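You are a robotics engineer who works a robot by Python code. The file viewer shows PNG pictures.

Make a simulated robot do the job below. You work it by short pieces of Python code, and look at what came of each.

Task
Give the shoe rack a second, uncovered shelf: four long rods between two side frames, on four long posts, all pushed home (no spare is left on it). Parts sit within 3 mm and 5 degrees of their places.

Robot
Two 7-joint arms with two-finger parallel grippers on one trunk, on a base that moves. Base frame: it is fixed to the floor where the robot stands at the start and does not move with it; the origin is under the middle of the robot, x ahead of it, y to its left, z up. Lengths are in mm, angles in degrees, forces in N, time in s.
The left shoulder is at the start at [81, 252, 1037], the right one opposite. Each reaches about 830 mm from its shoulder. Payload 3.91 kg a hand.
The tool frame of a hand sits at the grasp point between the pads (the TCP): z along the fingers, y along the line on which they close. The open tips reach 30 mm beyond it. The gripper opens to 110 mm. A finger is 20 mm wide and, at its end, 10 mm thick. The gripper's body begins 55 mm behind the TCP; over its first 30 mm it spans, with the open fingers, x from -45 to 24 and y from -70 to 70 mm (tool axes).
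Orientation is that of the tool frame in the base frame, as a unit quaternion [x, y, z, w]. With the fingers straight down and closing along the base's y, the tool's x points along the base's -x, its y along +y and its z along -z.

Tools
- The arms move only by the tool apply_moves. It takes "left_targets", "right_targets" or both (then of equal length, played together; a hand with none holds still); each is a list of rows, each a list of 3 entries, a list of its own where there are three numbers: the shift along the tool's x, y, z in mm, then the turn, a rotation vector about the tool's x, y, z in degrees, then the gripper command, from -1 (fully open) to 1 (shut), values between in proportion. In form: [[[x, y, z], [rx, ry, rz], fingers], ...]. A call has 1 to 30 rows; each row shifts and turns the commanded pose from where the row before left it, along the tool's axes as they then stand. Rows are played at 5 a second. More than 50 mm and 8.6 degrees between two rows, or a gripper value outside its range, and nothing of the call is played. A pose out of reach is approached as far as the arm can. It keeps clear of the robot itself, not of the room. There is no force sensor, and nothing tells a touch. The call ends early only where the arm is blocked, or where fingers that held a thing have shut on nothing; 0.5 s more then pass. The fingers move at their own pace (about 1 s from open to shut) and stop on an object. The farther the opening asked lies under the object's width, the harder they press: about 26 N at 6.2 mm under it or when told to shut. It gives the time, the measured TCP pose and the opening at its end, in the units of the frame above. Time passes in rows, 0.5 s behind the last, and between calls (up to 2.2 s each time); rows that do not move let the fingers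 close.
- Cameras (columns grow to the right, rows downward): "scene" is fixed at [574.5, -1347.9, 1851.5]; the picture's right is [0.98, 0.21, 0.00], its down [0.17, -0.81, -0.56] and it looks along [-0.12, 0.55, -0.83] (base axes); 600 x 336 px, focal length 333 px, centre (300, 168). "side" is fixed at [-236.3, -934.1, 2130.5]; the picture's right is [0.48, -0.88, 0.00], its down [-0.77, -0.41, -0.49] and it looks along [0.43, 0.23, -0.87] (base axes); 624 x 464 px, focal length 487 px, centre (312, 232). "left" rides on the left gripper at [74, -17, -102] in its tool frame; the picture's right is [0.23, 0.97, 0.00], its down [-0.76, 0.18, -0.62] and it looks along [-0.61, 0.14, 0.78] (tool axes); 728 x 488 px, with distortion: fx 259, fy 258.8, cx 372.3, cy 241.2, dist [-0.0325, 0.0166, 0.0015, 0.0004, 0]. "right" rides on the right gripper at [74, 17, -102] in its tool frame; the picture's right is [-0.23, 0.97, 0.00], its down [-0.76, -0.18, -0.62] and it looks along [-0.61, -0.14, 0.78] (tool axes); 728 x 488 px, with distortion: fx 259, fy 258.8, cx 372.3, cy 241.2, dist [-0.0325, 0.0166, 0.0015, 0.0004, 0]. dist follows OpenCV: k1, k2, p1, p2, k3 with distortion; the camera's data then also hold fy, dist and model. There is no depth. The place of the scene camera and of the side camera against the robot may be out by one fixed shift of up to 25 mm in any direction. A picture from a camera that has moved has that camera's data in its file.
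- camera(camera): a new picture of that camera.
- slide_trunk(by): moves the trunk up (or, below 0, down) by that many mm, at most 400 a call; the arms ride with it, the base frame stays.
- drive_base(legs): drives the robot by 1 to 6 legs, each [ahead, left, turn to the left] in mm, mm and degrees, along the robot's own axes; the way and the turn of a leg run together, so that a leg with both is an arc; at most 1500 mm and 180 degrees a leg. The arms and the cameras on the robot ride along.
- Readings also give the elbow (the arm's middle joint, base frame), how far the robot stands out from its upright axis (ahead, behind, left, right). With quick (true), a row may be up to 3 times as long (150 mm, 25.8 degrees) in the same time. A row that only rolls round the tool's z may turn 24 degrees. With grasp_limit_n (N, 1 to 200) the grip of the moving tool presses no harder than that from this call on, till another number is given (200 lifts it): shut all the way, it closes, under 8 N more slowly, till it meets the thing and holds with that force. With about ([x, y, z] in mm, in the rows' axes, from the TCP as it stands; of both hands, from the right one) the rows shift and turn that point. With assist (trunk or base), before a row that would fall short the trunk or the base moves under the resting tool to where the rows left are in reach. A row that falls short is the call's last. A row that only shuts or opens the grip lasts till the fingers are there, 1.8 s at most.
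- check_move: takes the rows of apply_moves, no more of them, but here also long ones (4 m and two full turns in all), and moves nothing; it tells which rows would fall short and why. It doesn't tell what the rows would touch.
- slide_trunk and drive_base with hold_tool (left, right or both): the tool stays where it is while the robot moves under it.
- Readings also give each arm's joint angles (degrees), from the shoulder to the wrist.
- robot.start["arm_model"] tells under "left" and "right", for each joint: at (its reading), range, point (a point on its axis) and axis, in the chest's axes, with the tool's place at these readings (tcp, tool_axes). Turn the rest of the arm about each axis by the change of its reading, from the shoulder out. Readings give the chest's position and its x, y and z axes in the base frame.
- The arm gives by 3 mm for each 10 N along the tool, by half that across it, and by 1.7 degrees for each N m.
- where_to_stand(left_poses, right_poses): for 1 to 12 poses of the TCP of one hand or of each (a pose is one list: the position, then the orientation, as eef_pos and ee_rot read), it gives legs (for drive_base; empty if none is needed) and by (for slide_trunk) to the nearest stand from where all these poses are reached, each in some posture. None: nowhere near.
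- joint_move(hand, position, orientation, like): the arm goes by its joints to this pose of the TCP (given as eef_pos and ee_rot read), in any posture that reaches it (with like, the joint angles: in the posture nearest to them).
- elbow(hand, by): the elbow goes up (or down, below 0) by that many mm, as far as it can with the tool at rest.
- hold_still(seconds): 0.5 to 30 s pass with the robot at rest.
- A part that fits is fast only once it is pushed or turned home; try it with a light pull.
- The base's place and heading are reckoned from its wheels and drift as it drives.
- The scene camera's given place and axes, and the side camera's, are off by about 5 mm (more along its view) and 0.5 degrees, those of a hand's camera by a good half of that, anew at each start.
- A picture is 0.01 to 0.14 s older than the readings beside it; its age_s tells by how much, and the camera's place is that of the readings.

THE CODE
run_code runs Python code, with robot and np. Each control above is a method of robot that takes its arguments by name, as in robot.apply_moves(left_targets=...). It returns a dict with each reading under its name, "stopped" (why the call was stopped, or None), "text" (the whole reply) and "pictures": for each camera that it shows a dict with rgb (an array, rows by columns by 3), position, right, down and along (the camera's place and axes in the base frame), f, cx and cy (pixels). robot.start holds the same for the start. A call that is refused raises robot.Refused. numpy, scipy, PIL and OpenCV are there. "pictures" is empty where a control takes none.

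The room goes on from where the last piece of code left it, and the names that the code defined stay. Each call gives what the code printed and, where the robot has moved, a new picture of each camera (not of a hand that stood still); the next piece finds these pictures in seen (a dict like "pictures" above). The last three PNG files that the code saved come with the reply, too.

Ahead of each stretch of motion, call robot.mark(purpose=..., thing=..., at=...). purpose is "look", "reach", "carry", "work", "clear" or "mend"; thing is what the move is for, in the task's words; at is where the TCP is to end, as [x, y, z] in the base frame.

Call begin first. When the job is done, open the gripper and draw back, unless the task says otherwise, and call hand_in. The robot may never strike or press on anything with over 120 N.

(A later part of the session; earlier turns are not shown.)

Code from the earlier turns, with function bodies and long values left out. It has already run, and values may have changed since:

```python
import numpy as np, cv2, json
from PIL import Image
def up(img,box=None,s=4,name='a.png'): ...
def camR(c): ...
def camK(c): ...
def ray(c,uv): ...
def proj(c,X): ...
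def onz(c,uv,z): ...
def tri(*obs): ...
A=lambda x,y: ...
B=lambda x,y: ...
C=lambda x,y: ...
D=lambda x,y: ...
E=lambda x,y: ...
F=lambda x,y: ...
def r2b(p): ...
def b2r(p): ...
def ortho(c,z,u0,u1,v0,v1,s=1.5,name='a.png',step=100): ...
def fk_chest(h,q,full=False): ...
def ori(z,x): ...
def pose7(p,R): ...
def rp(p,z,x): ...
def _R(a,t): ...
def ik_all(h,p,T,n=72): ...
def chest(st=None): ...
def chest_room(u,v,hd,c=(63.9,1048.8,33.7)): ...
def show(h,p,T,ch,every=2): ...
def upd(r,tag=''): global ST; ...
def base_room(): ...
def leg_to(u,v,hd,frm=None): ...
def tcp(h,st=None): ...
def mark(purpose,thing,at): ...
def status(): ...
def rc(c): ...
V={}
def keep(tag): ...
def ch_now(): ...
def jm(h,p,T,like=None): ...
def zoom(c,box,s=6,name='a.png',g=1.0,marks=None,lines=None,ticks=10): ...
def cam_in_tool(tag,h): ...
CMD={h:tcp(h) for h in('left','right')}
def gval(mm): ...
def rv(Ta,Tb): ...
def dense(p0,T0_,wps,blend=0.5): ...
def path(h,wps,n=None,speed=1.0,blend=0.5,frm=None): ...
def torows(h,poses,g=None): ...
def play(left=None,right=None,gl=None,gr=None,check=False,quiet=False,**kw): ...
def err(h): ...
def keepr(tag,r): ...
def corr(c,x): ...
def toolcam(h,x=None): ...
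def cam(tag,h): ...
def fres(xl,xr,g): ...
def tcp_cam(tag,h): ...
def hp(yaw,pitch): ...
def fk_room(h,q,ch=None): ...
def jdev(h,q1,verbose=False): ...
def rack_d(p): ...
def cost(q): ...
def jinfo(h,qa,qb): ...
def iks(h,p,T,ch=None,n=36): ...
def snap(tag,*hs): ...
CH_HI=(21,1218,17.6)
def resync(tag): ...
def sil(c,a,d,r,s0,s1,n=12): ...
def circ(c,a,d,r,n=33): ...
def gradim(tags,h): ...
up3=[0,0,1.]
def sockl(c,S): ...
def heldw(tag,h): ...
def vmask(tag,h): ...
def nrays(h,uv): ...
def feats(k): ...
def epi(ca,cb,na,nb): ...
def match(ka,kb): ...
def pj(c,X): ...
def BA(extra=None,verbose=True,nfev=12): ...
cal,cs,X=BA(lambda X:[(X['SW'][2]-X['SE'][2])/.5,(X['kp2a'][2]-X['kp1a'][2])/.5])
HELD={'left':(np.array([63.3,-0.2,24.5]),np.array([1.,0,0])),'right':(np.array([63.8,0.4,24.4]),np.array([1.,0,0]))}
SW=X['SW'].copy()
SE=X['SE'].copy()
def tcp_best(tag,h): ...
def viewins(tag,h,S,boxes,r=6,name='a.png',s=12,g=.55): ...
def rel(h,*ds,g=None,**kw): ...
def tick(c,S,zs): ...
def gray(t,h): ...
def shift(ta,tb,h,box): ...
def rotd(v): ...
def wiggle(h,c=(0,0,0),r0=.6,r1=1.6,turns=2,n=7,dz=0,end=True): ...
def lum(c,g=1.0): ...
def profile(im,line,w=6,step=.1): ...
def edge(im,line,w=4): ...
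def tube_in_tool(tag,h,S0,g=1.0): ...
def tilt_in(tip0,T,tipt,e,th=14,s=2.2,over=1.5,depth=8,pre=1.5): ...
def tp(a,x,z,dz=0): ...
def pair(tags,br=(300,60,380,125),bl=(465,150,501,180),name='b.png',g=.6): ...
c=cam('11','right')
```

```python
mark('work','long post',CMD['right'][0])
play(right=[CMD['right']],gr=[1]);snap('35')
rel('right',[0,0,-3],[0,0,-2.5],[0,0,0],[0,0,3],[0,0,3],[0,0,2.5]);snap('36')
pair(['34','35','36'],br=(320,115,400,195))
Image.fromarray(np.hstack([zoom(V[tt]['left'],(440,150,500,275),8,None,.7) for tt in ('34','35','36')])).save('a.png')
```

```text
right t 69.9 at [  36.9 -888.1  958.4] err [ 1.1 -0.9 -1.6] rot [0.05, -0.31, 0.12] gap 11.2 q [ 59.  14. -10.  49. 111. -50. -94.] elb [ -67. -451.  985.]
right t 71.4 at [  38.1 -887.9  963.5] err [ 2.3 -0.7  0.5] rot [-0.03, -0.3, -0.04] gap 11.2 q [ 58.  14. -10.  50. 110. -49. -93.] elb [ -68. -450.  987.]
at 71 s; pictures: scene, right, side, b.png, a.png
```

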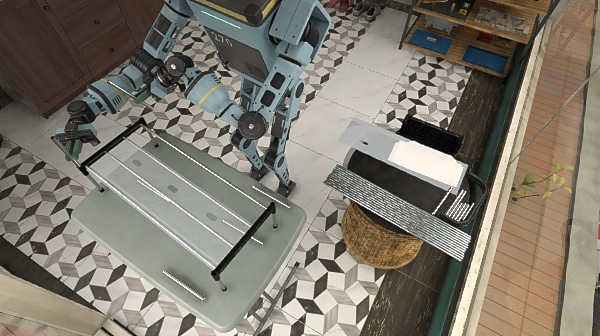

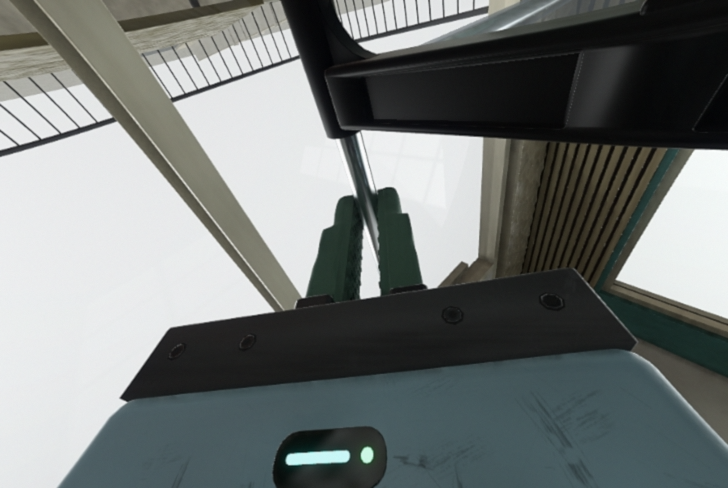

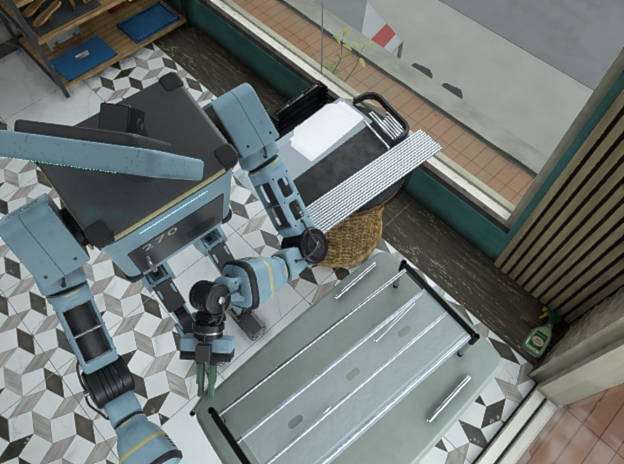

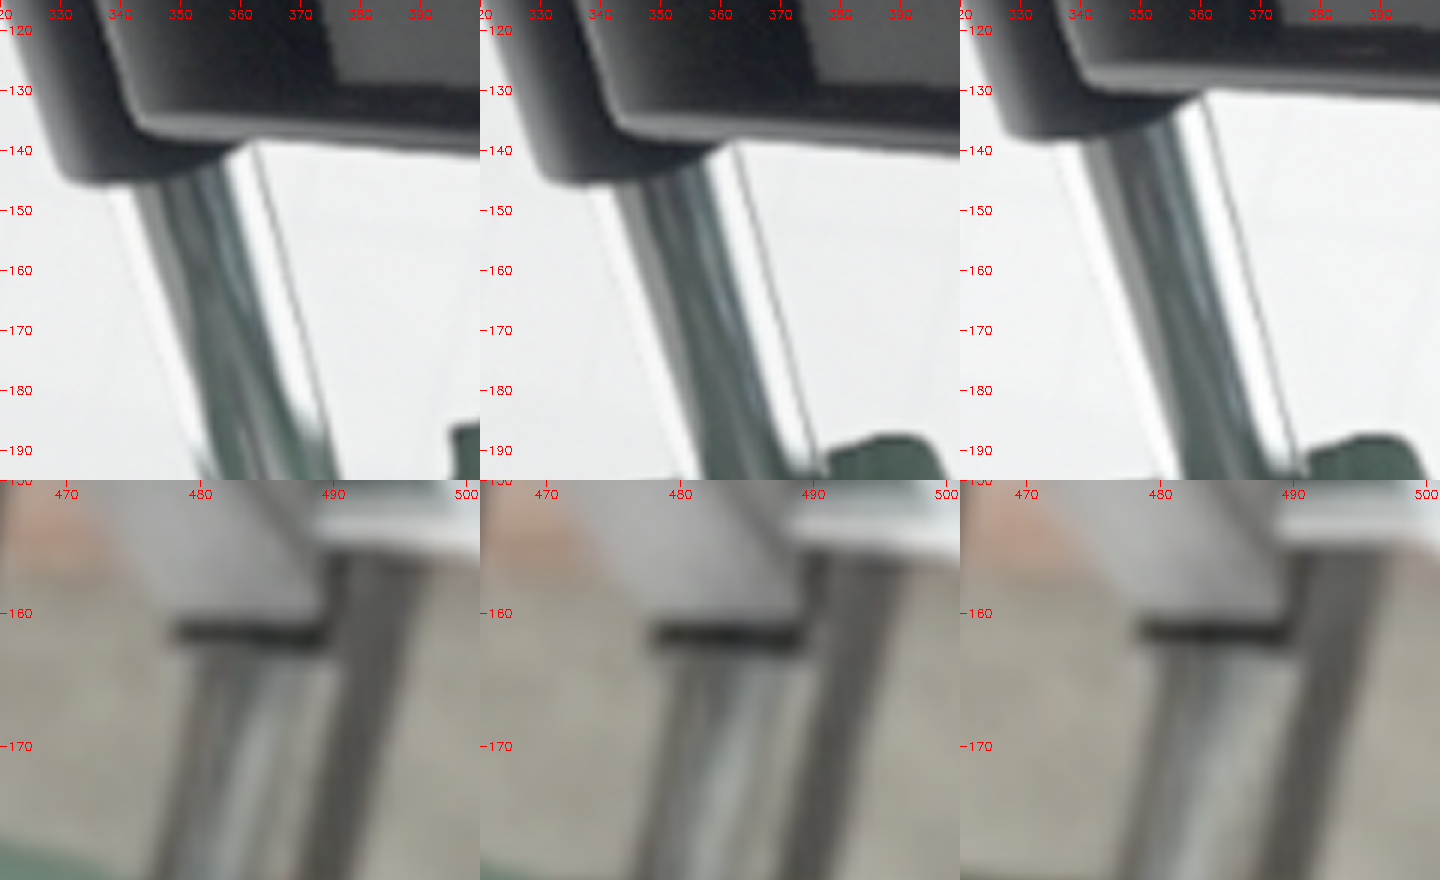

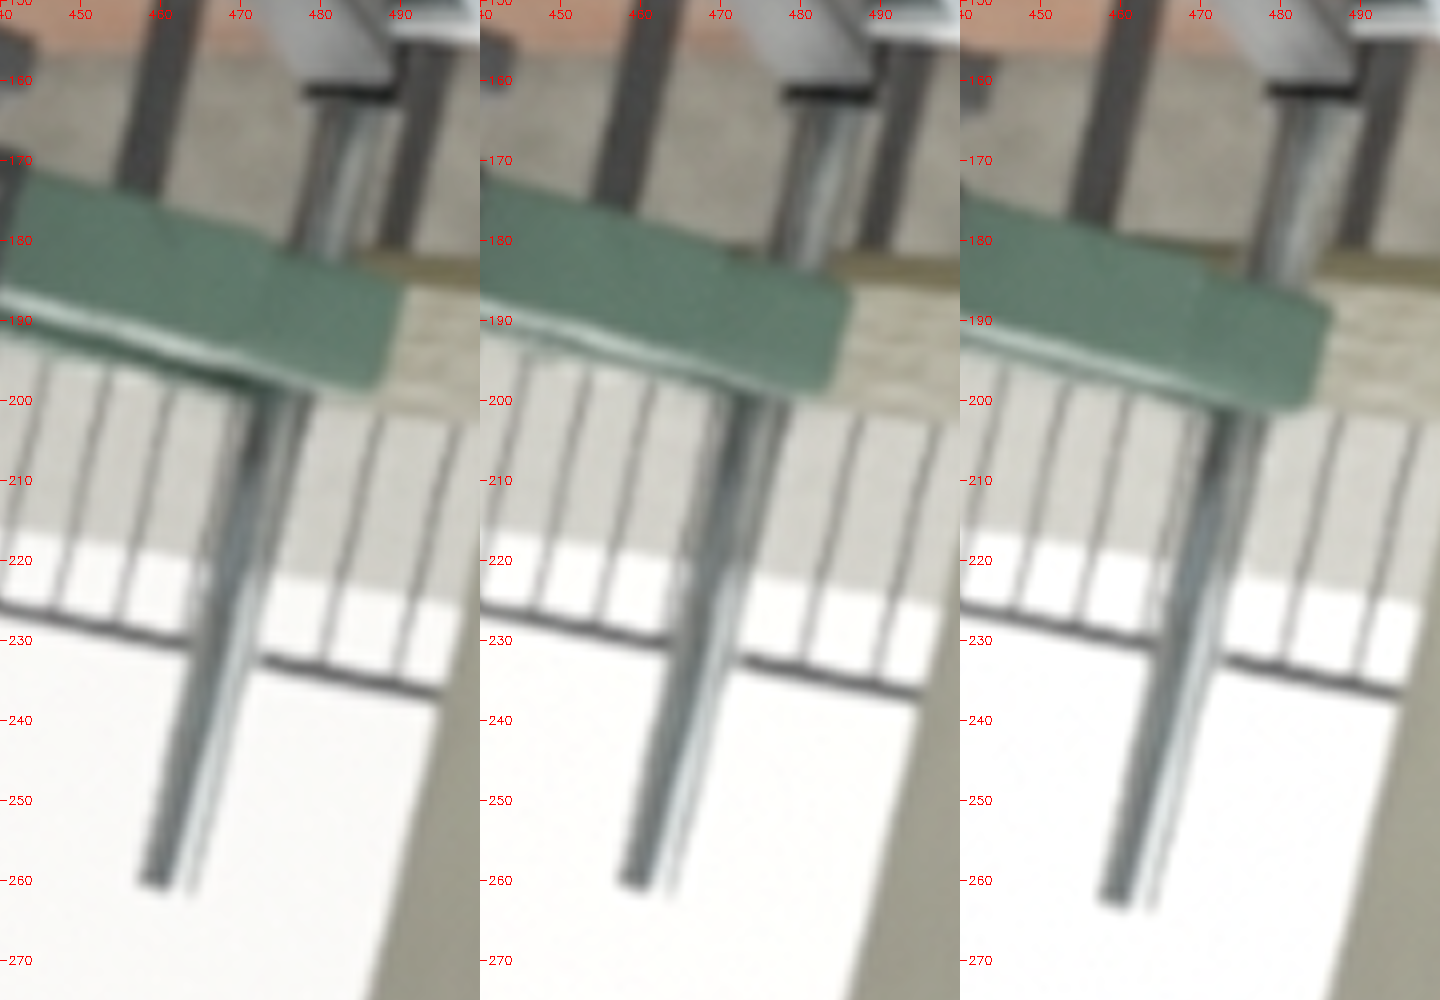

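```python
mark('work','long post',CMD['right'][0]+[0,0,-4])
rel('right',[-.4,0,-3],[-.4,0,-2.5]);play(right=[CMD['right']],gr=[gval(36)],quiet=True)
p,T=CMD['right'];prest=np.array([-90,-700,1130.]);Trest=hp(-15,35)
pb=path('right',[(p-T[:,2]*70+[0,0,10],T),(prest,Trest)],n=9)
class Ins:
    def __init__(s,h,S,T,e):
        s.h=h;s.S=np.array(S,float);s.T=T;s.e=np.array(e,float);s.e[2]=0;s.e/=np.linalg.norm(s.e);s.off=np.zeros(3)
    def __call__(s,a,x,z):
        Tn=rotd(np.cross(up3,s.e)*a)@s.T;return (s.S+s.off+s.e*x+[0,0,z]-Tn@HELD[s.h][0],Tn)
c=cam('34','left');NW=onz(cs['14b','left'],(391.8,41.7),918.5);print(NW,onz(c,(391.7,42.2),918.5))
CMD['left']=tcp_best('36','left')
Tl=hp(-135,0);I=Ins('left',NW,Tl,Tl[:,1])
pa=path('left',[I(15,-1.5,22),I(15,-1.5,5)],n=9)
mark('carry','long post',pa[-1][0])
if 'every row' in play(left=pa,right=pb,check=True): play(left=pa,right=pb)
snap('37');viewins('37','left',NW,[('left',36),('right',24)])
```

```text
right t 72.1 at [  38.  -888.7  959.2] err [ 3.  -1.4  1.7] rot [-0.14, -0.44, 0.25] gap 11.2 q [ 59.  13.  -9.  48. 111. -50. -95.] elb [ -63. -452.  986.]
[  69.8 -639.3  918.5] [  69.8 -640.   918.5]
every row is in reach
left t 75.0 at [  98.  -633.   983.6] err [ 0.3 -0.4 -1. ] rot [0.05, -0.12, 0.11] gap 11.3 q [ 40.   3. -61. 102. -31. -30.  64.] elb [ 504. -375.  910.]
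right t 75.0 at [ -88.6 -702.2 1127.5] err [ 1.4 -2.2 -2.5] rot [0.07, -0.28, -0.05] gap 36.4 q [ 68.  53. -22.  85. 110. -90. -54.] elb [-247. -384. 1101.]
tip-socket [0.6 1.6 4.1] dir [-0.179, 0.183, -0.967]
at 75 s; pictures: scene, right, left, side, a.png
```

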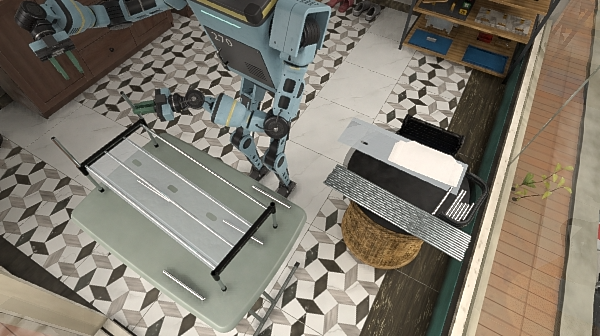

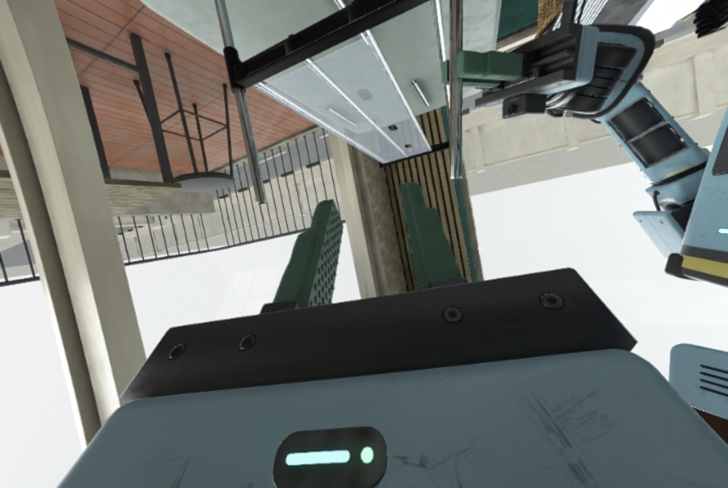

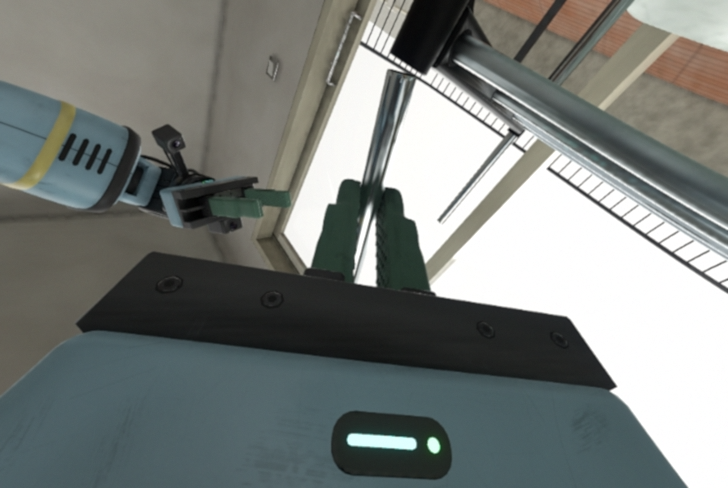

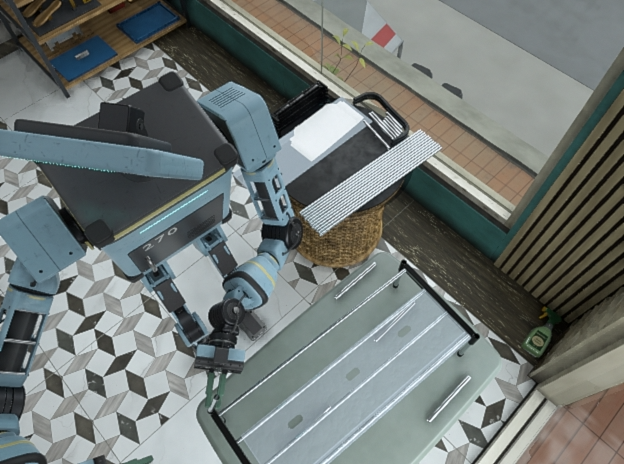

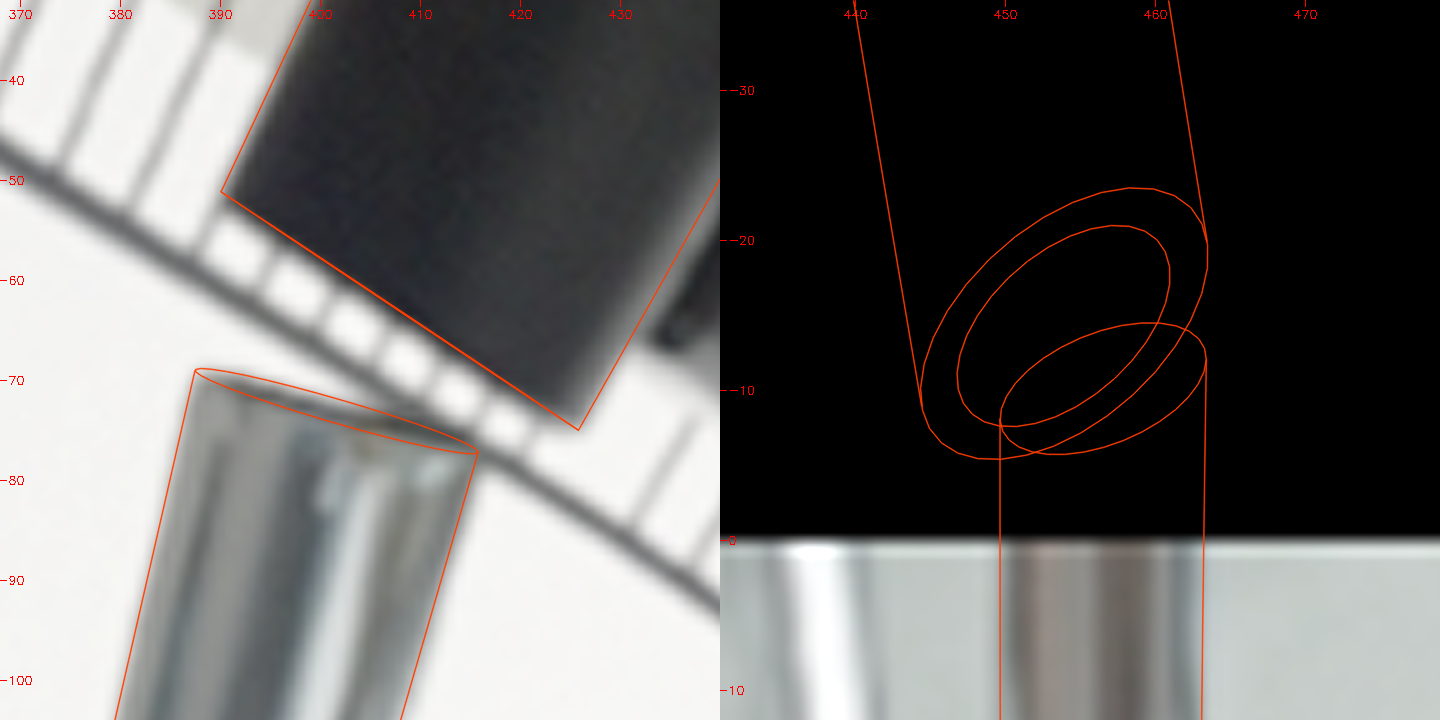

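```python
I.off=Tl[:,2]*.9-I.e*.5+[0,0,.9]
DIP=((15,-1.3,1.6),(15,-1.2,0.1),(15,.3,-.5),(15,1.8,-1.1),(10,2,-1.9),(5,2,-2.9),(0,1.8,-4.4),(0,.6,-6))
mark('work','long post',I(0,0,-25)[0])
play(left=[I(*a) for a in DIP]);snap('38')
def depth(tag,h,S):
    p,T=tcp_best(tag,h);d=S-p-T@HELD[h][0];print('depth',d);return d[2]
if depth('38','left',NW)>3.5:
    play(left=[I(0,.3,z) for z in(-13,-20,-24,-27.5)]);snap('39');depth('39','left',NW)
zoom(V['38']['left'],(360,50,440,130),8,'a.png',.6)
```

```text
left t 77.0 at [  87.  -622.5  976.1] err [ 0.4  0.3 -0.6] rot [0.09, -0.13, 0.2] gap 11.3 q [ 42.   3. -66. 100. -37. -33.  57.] elb [ 507. -386.  916.]
depth [-0.4  0.7  5.5]
left t 78.1 at [  86.8 -620.4  957.7] err [0.3 2.2 2.5] rot [-0.2, 0.16, 0.26] gap 11.3 q [ 39.   2. -64.  98. -41. -29.  60.] elb [ 503. -374.  912.]
depth [ 0.1 -1.5 24.2]
at 78 s; pictures: scene, left, side, a.png
```

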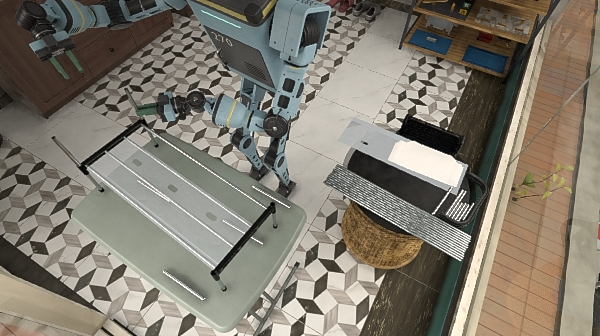

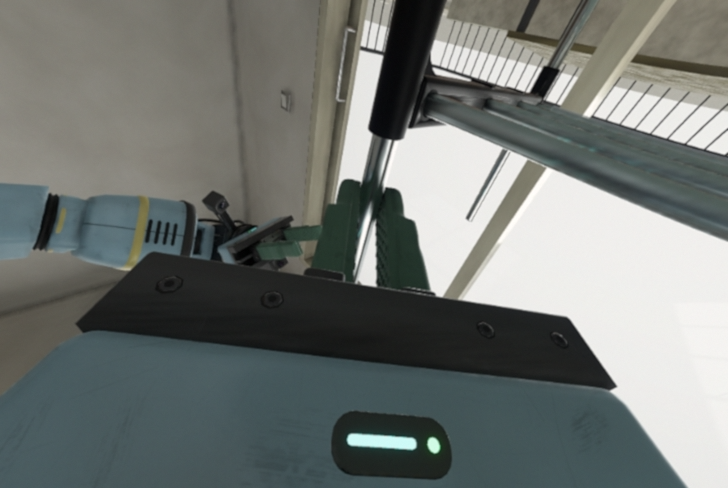

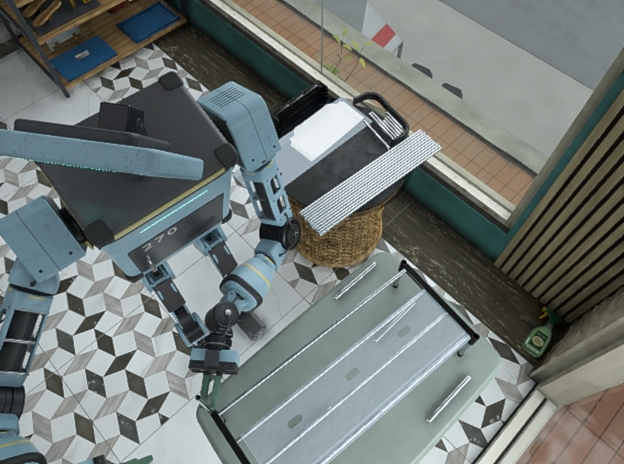

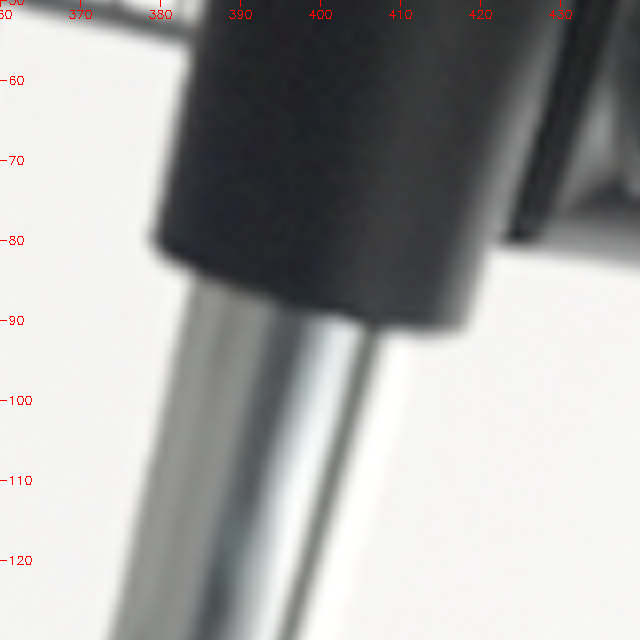

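```python
play(left=[I(0,.3,z) for z in(-24.5,-22)]);snap('40');depth('40','left',NW)
Image.fromarray(np.hstack([zoom(V[tt]['left'],(355,60,475,160),6,None,.5) for tt in ('39','40')])).save('a.png')
```

```text
left t 81.3 at [  87.1 -621.5  960.8] err [0.7 1.1 0.1] rot [0.09, -0.13, 0.2] gap 11.3 q [ 40.   3. -65.  98. -40. -30.  58.] elb [ 502. -378.  911.]
depth [-0.1 -1.  20.1]
at 81 s; pictures: scene, left, side, a.png
```

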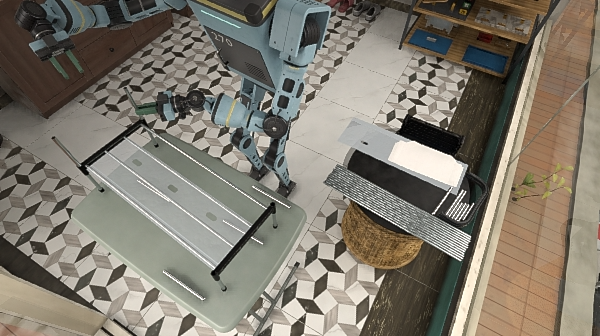

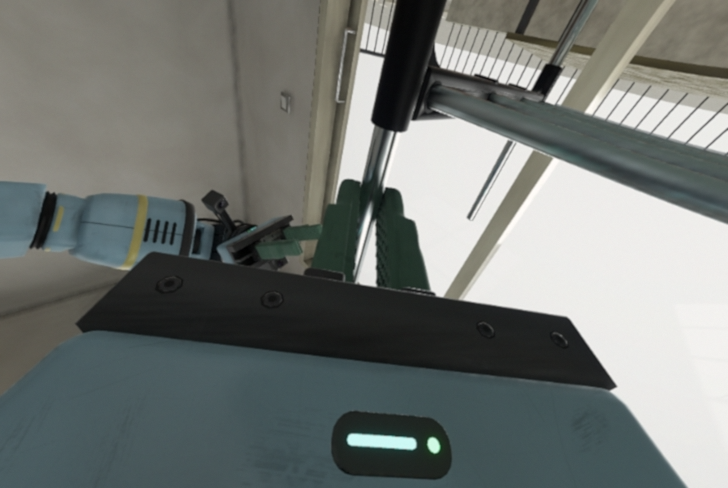

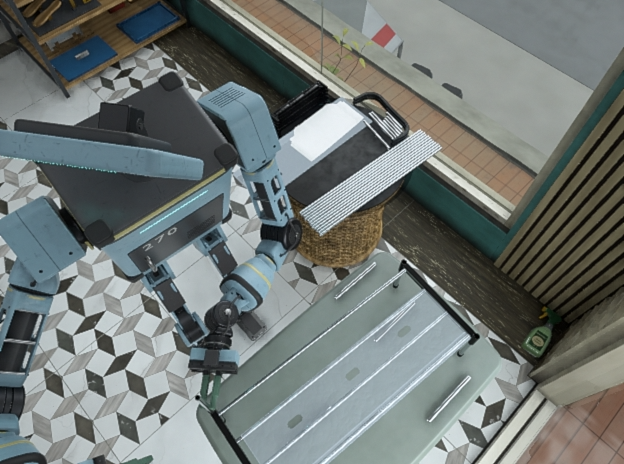

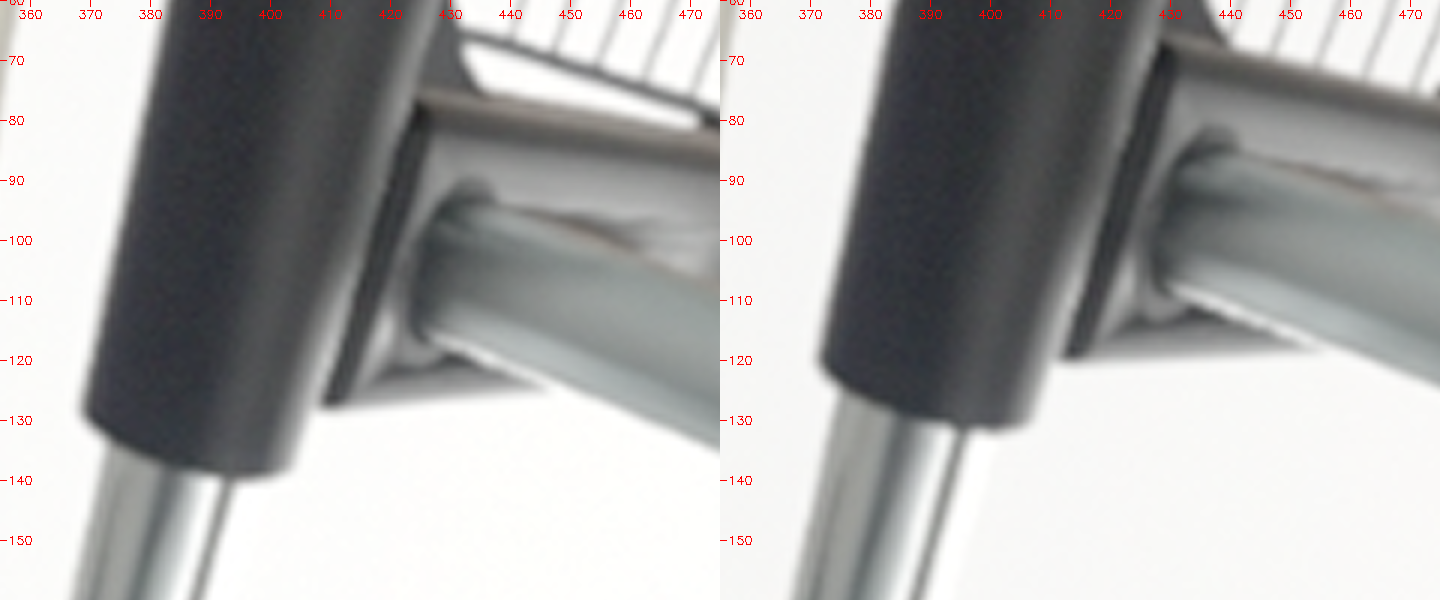

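```python
def boxl(c,p,T,lo,hi):
    V8=np.array([[x,y,z] for x in(lo[0],hi[0]) for y in(lo[1],hi[1]) for z in(lo[2],hi[2])]);W=p+V8@T.T
    return [proj(c,np.linspace(W[i],W[j],5)) for i in range(8) for j in range(i+1,8) if bin(i^j).count('1')==1]
HB=[((-45,-58,-85),(24,58,-55)),((55,-25,-130),(100,40,-95)),((-45,-45,-235),(45,45,-85))]
def handl(c,tag,h):
    p,T=tcp_best(tag,h);o=[]
    for lo,hi in HB:
        if h=='left': lo,hi=(lo[0],-hi[1],lo[2]),(hi[0],-lo[1],hi[2])
        o+=boxl(c,p,T,lo,hi)
    return o
c=cam('37','left');zoom(c,(80,110,310,245),6,'a.png',.6,lines=handl(c,'37','right'))
c=cam('37','right');zoom(c,(440,0,680,140),6,'b.png',.6,lines=handl(c,'37','left'))
c=cam('13','left');zoom(c,(380,5,560,105),7,'c.png',1.5)
```

```text
at 81 s; pictures: a.png, b.png, c.png
```

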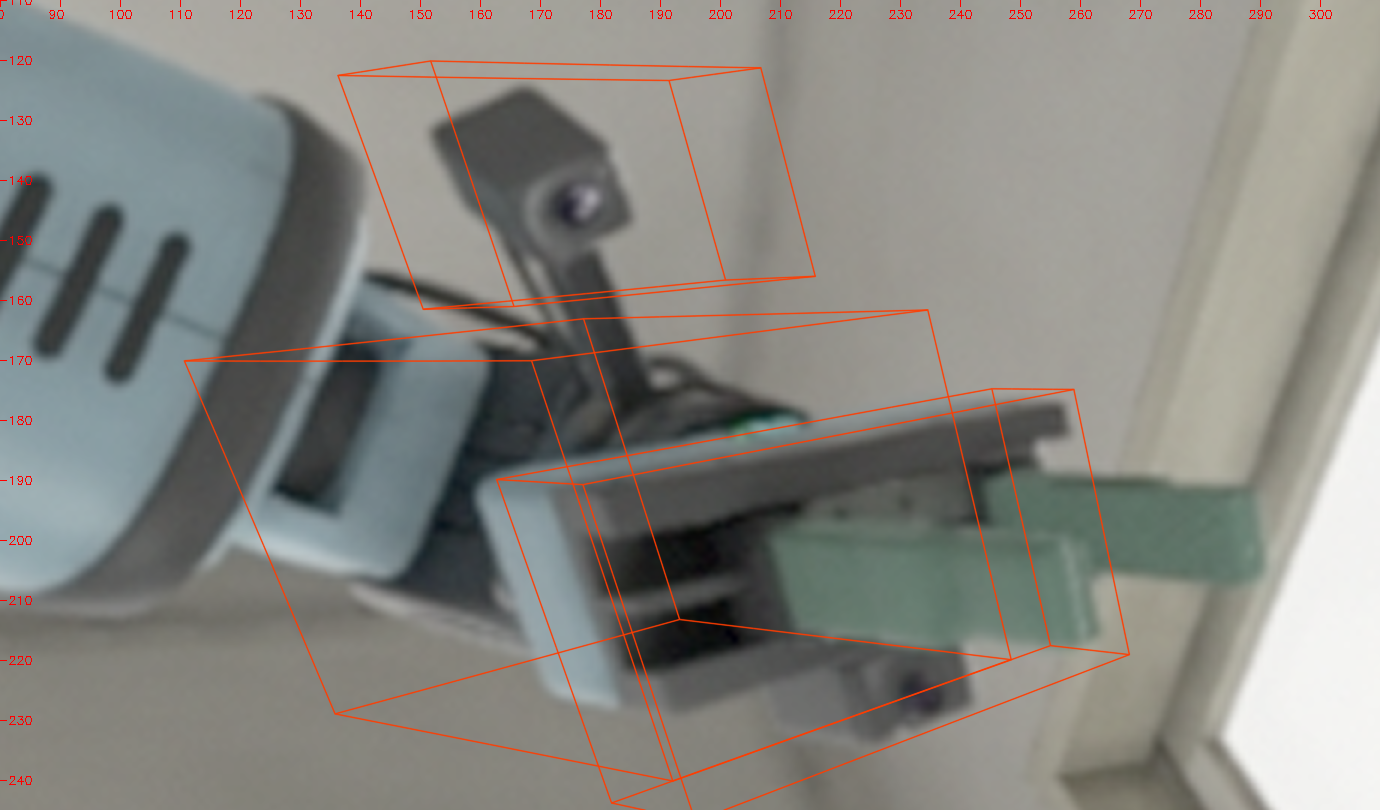

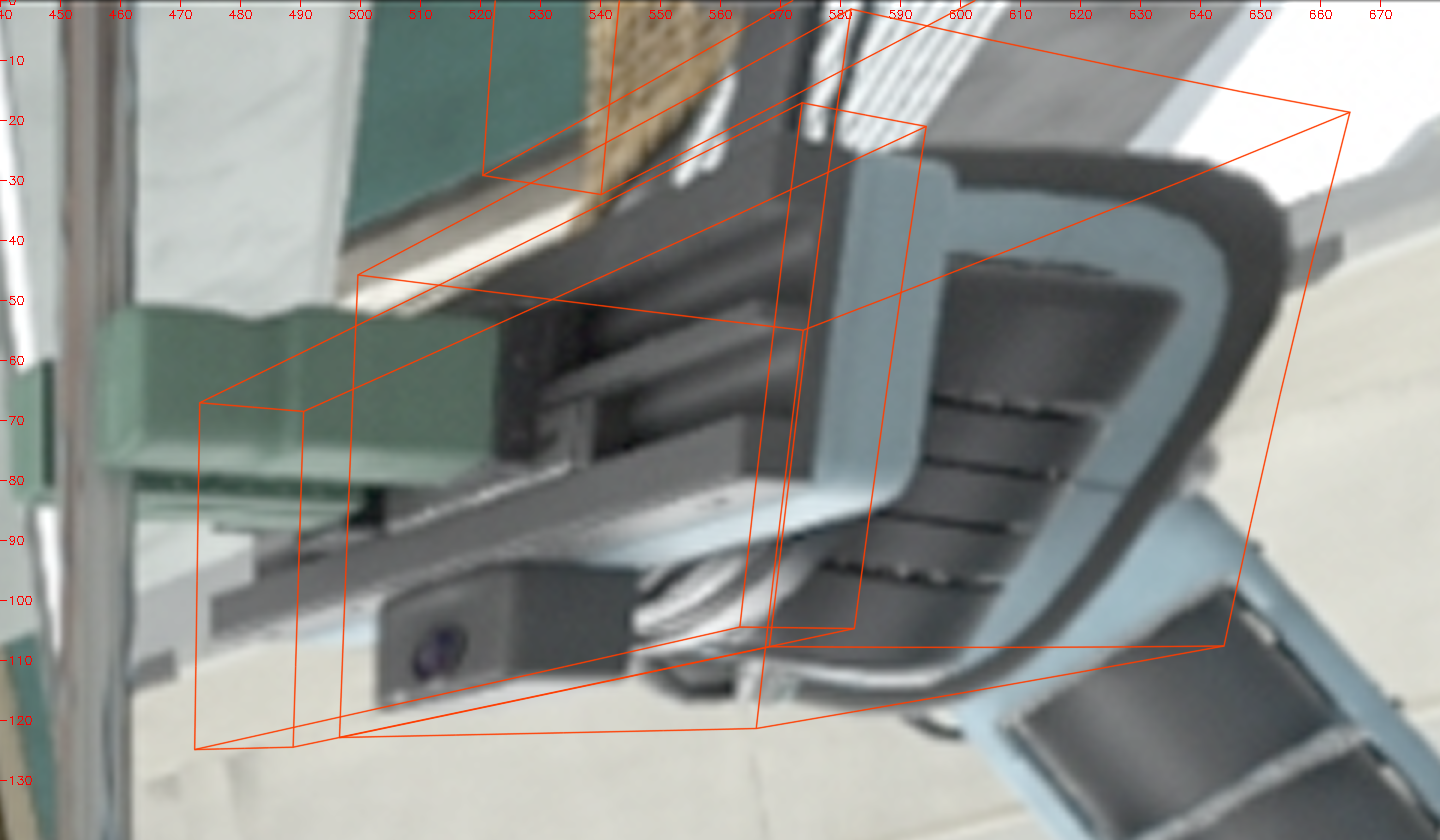

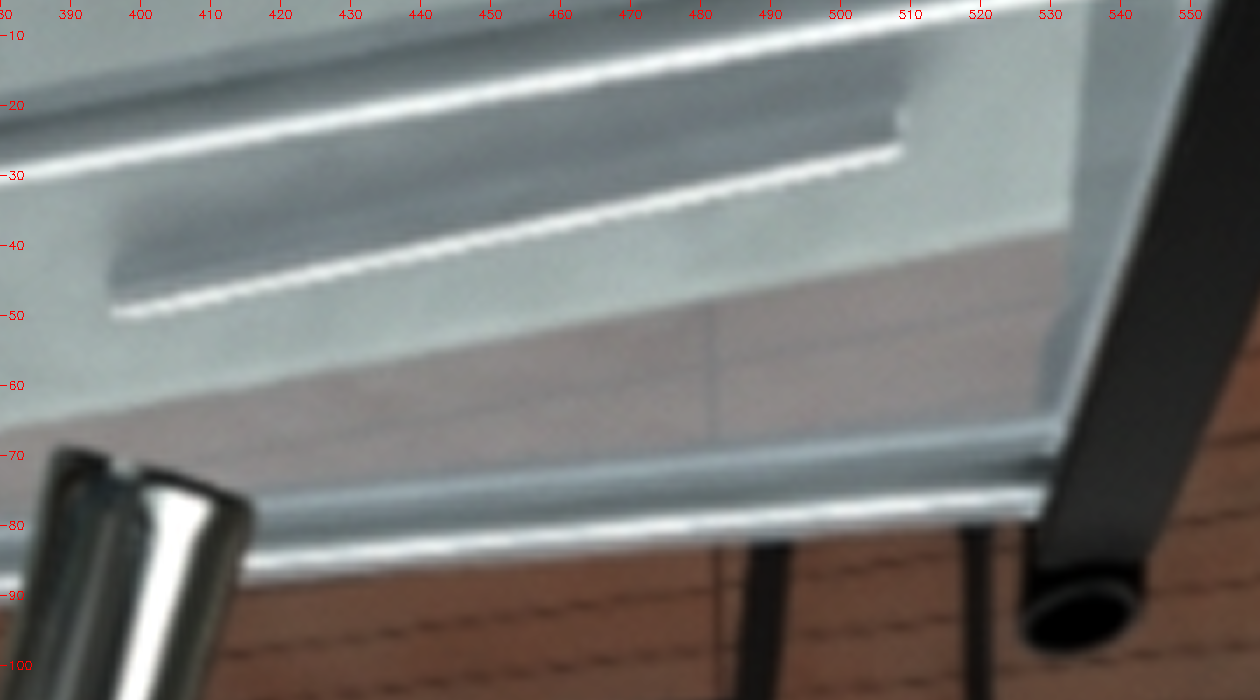

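```python
c=cam('13','left');p2a=onz(c,(396.3,46.3),756.5);p2b=onz(c,(508.6,23.8),756.5);print(p2a,p2b,np.linalg.norm(p2b-p2a))
ax=SE-SW;ax[2]=0;ax/=np.linalg.norm(ax);ay=np.cross(up3,ax);print((p2a-SE)@ax,(p2a-SE)@ay,(p2b-SE)@ax,(p2b-SE)@ay,(NW-SW)@ax,(NW-SW)@ay)
d=(p2b-p2a)/np.linalg.norm(p2b-p2a);Tg=ori([0,0,-1],d);pg=p2b-65*d+[0,0,24.5]
ch=chest_room(370,-410,-93,CH_HI);show('left',pg,Tg,ch)
print('table edge',[onz(cam('1','right'),uv,750.5) for uv in((308,20),(342,124))])
mark('work','long post',I(0,.3,-25)[0])
play(left=[I(0,.3,-24.5),I(0,.3,-27)],quiet=True)
p,T=CMD['left'];pw=np.array([430,-640,1090.]);Tw=hp(-150,55)
mark('clear','long post',pw)
play(left=[CMD['left']],gl=[gval(36)],quiet=True)
pa=path('left',[(p-T[:,2]*90+[0,0,25],T),(p-T[:,2]*130+[60,0,120],hp(-140,20)),(pw,Tw)])
if 'every row' in play(left=pa,check=True): play(left=pa)
snap('41');status()
```

```text
[  477.6 -1001.7   756.5] [  647.8 -1001.9   756.5] 170.22898926241916
-198.40785390388908 -71.5044814224571 -28.428691052083927 -62.285317604391736 -0.024681903466102346 267.697912798403
left [  582.8 -1001.8   781. ] n 41
    -20 [ 58. -10.  17.  57. -18. -94. -96.] elbow [ 560. -694.  978.]
    -20 [ 58. -10.  17.  57. 162.  94.  84.] elbow [ 560. -694.  978.]
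    0 [ 56.  -1.  -0.  57.  -0. -96. -86.] elbow [ 603. -694.  971.]
    20 [ 58.   8. -18.  57.  18. -94. -77.] elbow [ 646. -700.  977.]
    20 [  58.    8.  -18.   57. -162.   94.  103.] elbow [ 646. -700.  977.]
    40 [ 62.  16. -37.  57.  36. -90. -68.] elbow [ 683. -711.  997.]
    40 [  62.   16.  -37.   57. -144.   90.  112.] elbow [ 683. -711.  997.]
    60 [ 69.  23. -57.  57.  53. -83. -61.] elbow [ 711. -727. 1028.]
    60 [  69.   23.  -57.   57. -127.   83.  119.] elbow [ 711. -727. 1028.]
    80 [ 79.  26. -79.  57.  69. -74. -56.] elbow [ 725. -745. 1065.]
    80 [  79.   26.  -79.   57. -111.   74.  124.] elbow [ 725. -745. 1065.]
    100 [  89.   26. -101.   57.   86.  -65.  -53.] elbow [ 724. -762. 1105.]
    100 [  89.   26. -101.   57.  -94.   65.  127.] elbow [ 724. -762. 1105.]
    120 [  98.   23. -123.   57.  104.  -55.  -54.] elbow [ 708. -778. 1143.]
    120 [  98.   23. -123.   57.  -76.   55.  126.] elbow [ 708. -778. 1143.]
table edge [array([ 533. , -531.9,  750.5]), array([ 686.9, -529.3,  750.5])]
left hand would fall short: row 6, 7 (row 6: joint 4 at its end (1 is at the shoulder); short by 25.0 mm and 4.0 degrees; another posture of the arm reaches the last pose; with assist the robot looks for a place from which the rows are in reach)
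t 82.6 base [ 268.6 -185.8  -92. ] trunk [-468.0, 46.0] out [575.0, 280.0, 320.0, 586.0]
left [  85.6 -622.   954.3] z [-0.703, -0.711, 0.001] x [-0.001, -0.001, -1.0] gap 36.7 q [ 40.   3. -65.  97. -42. -29.  61.] elb [ 505. -375.  908.]
right [ -88.9 -701.4 1127.8] z [0.795, -0.211, -0.568] x [-0.549, 0.148, -0.823] gap 36.4 q [ 68.  53. -21.  85. 110. -90. -54.] elb [-249. -386. 1099.]
at 83 s; pictures: scene, left, side
```

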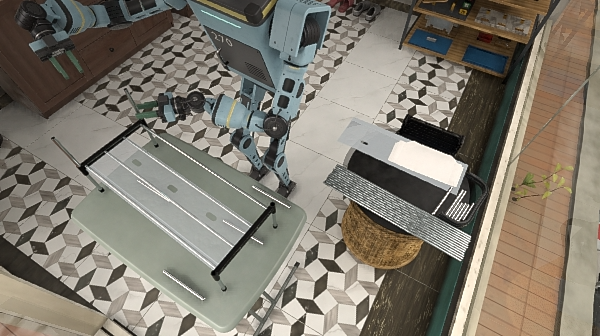

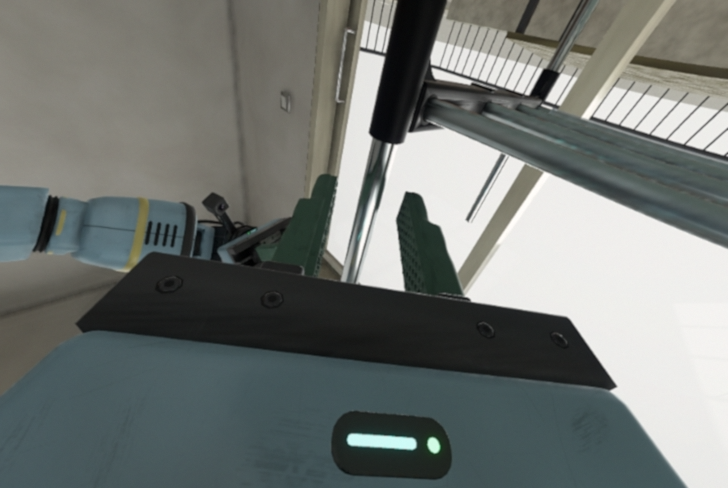

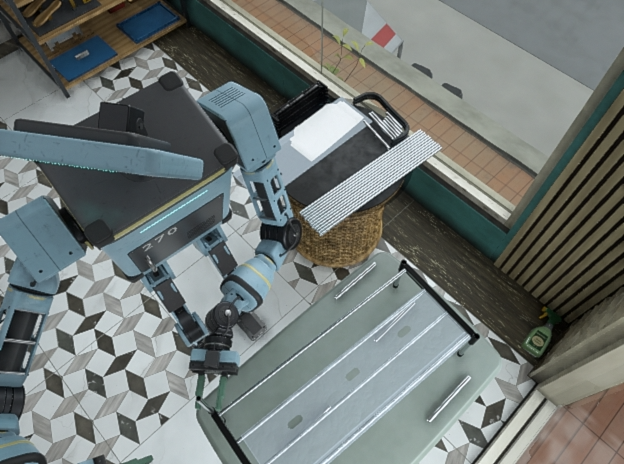

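```python
p,T=CMD['left'];pw=np.array([545,-770,1050.]);Tw=hp(-172,70)
mark('clear','long post',pw)
pa=path('left',[(p-T[:,2]*60+[0,0,25],T),(np.array([230,-630,1085.]),hp(-140,15)),(pw,Tw)])
if 'every row' in play(left=pa,check=True):
    play(left=pa);snap('42')
    mark('reach','long post',[605,-995,1050])
    r=upd(robot.drive_base(legs=[leg_to(330,-405,-92)]));resync('43');status()
```

```text
every row is in reach
left t 86.1 at [ 546.9 -769.  1052.6] err [1.9 1.  2.6] rot [0.15, 0.27, 0.18] gap 36.7 q [101.  49. -77.  79. 100. -85. -50.] elb [ 741. -483. 1194.]
t 88.4 base [ 335.2 -401.   -92. ] trunk [-469.0, 46.0] out [624.0, 280.0, 556.0, 586.0]
left [ 607.7 -979.8 1051.2] z [-0.342, -0.048, -0.938] x [0.928, 0.136, -0.346] gap 36.7 q [101.  49. -77.  79. 100. -84. -50.] elb [ 805. -698. 1194.]
right [ -26.4 -914.6 1129.2] z [0.794, -0.21, -0.57] x [-0.551, 0.146, -0.822] gap 36.4 q [ 68.  53. -22.  84. 110. -90. -54.] elb [-187. -595. 1100.]
at 88 s; pictures: scene, right, left, side
```

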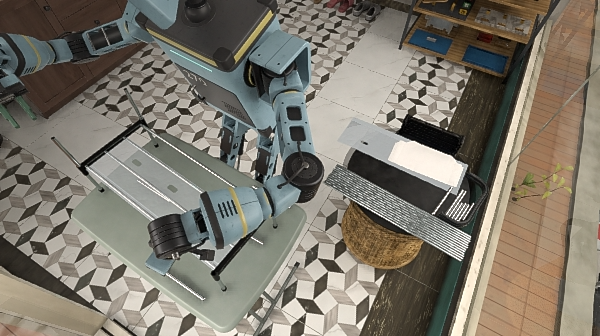

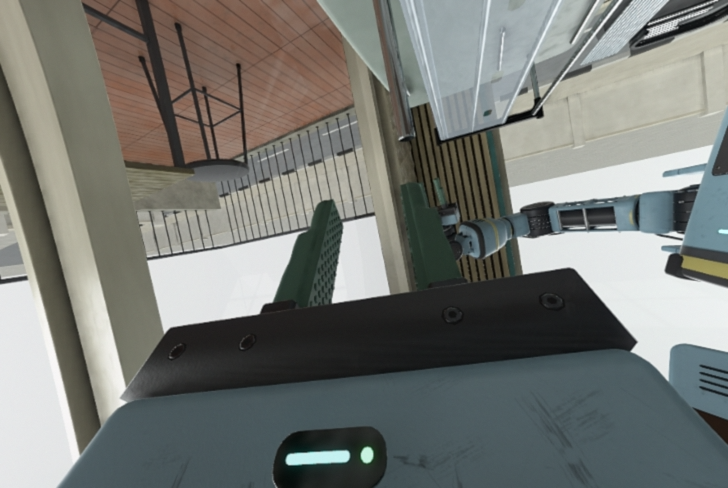

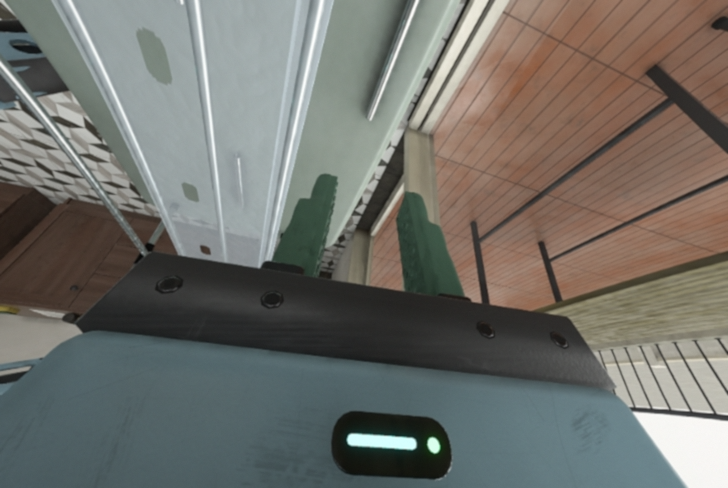

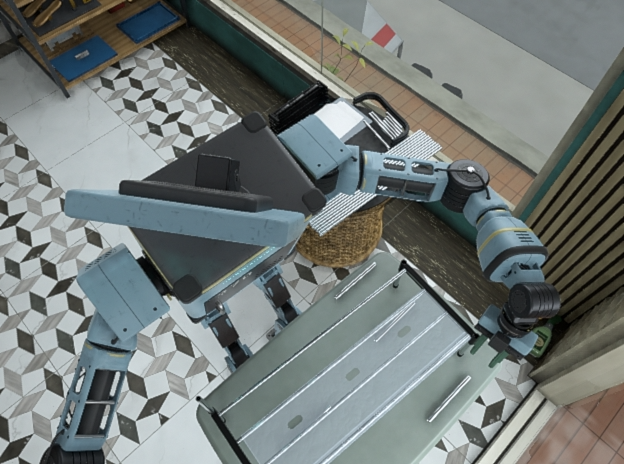

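```python
c=cam('43','left');a=onz(c,(370.3,120),756.5);b=onz(c,(413,5),756.5);print(a,b)
print('far rod',onz(c,(317,5),904),onz(c,(277,220),904),'cover edge',onz(c,(333,5),910),onz(c,(300,170),910))
d=(b-a)/np.linalg.norm(b-a);Tg=ori([0,0,-1],d);pg=a+106*d+[0,0,24.5]
mark('reach','long post',pg)
play(left=path('left',[(pg+[0,-10,95],Tg)]),gl=gval(30));snap('44')
c=cam('44','left');zoom(c,(220,0,480,290),4,'a.png',.8,lines=sil(c,a,d,6,0,171)+sockl(c,SE+[0,0,.6]))
```

```text
[  474.3 -1005.    756.5] [  620.9 -1000.    756.5]
far rod [ 632.4 -921.2  904. ] [ 360.3 -910.8  904. ] cover edge [ 638.4 -931.7  910. ] [ 483.9 -930.7  910. ]
left t 90.0 at [  576.7 -1012.8   875.4] err [-3.6 -1.4 -0.6] rot [-0.09, -0.14, -0.25] gap 30.5 q [ 92.  31. -89.  61.  82. -78. -55.] elb [ 715. -747. 1135.]
at 90 s; pictures: scene, left, side, a.png
```

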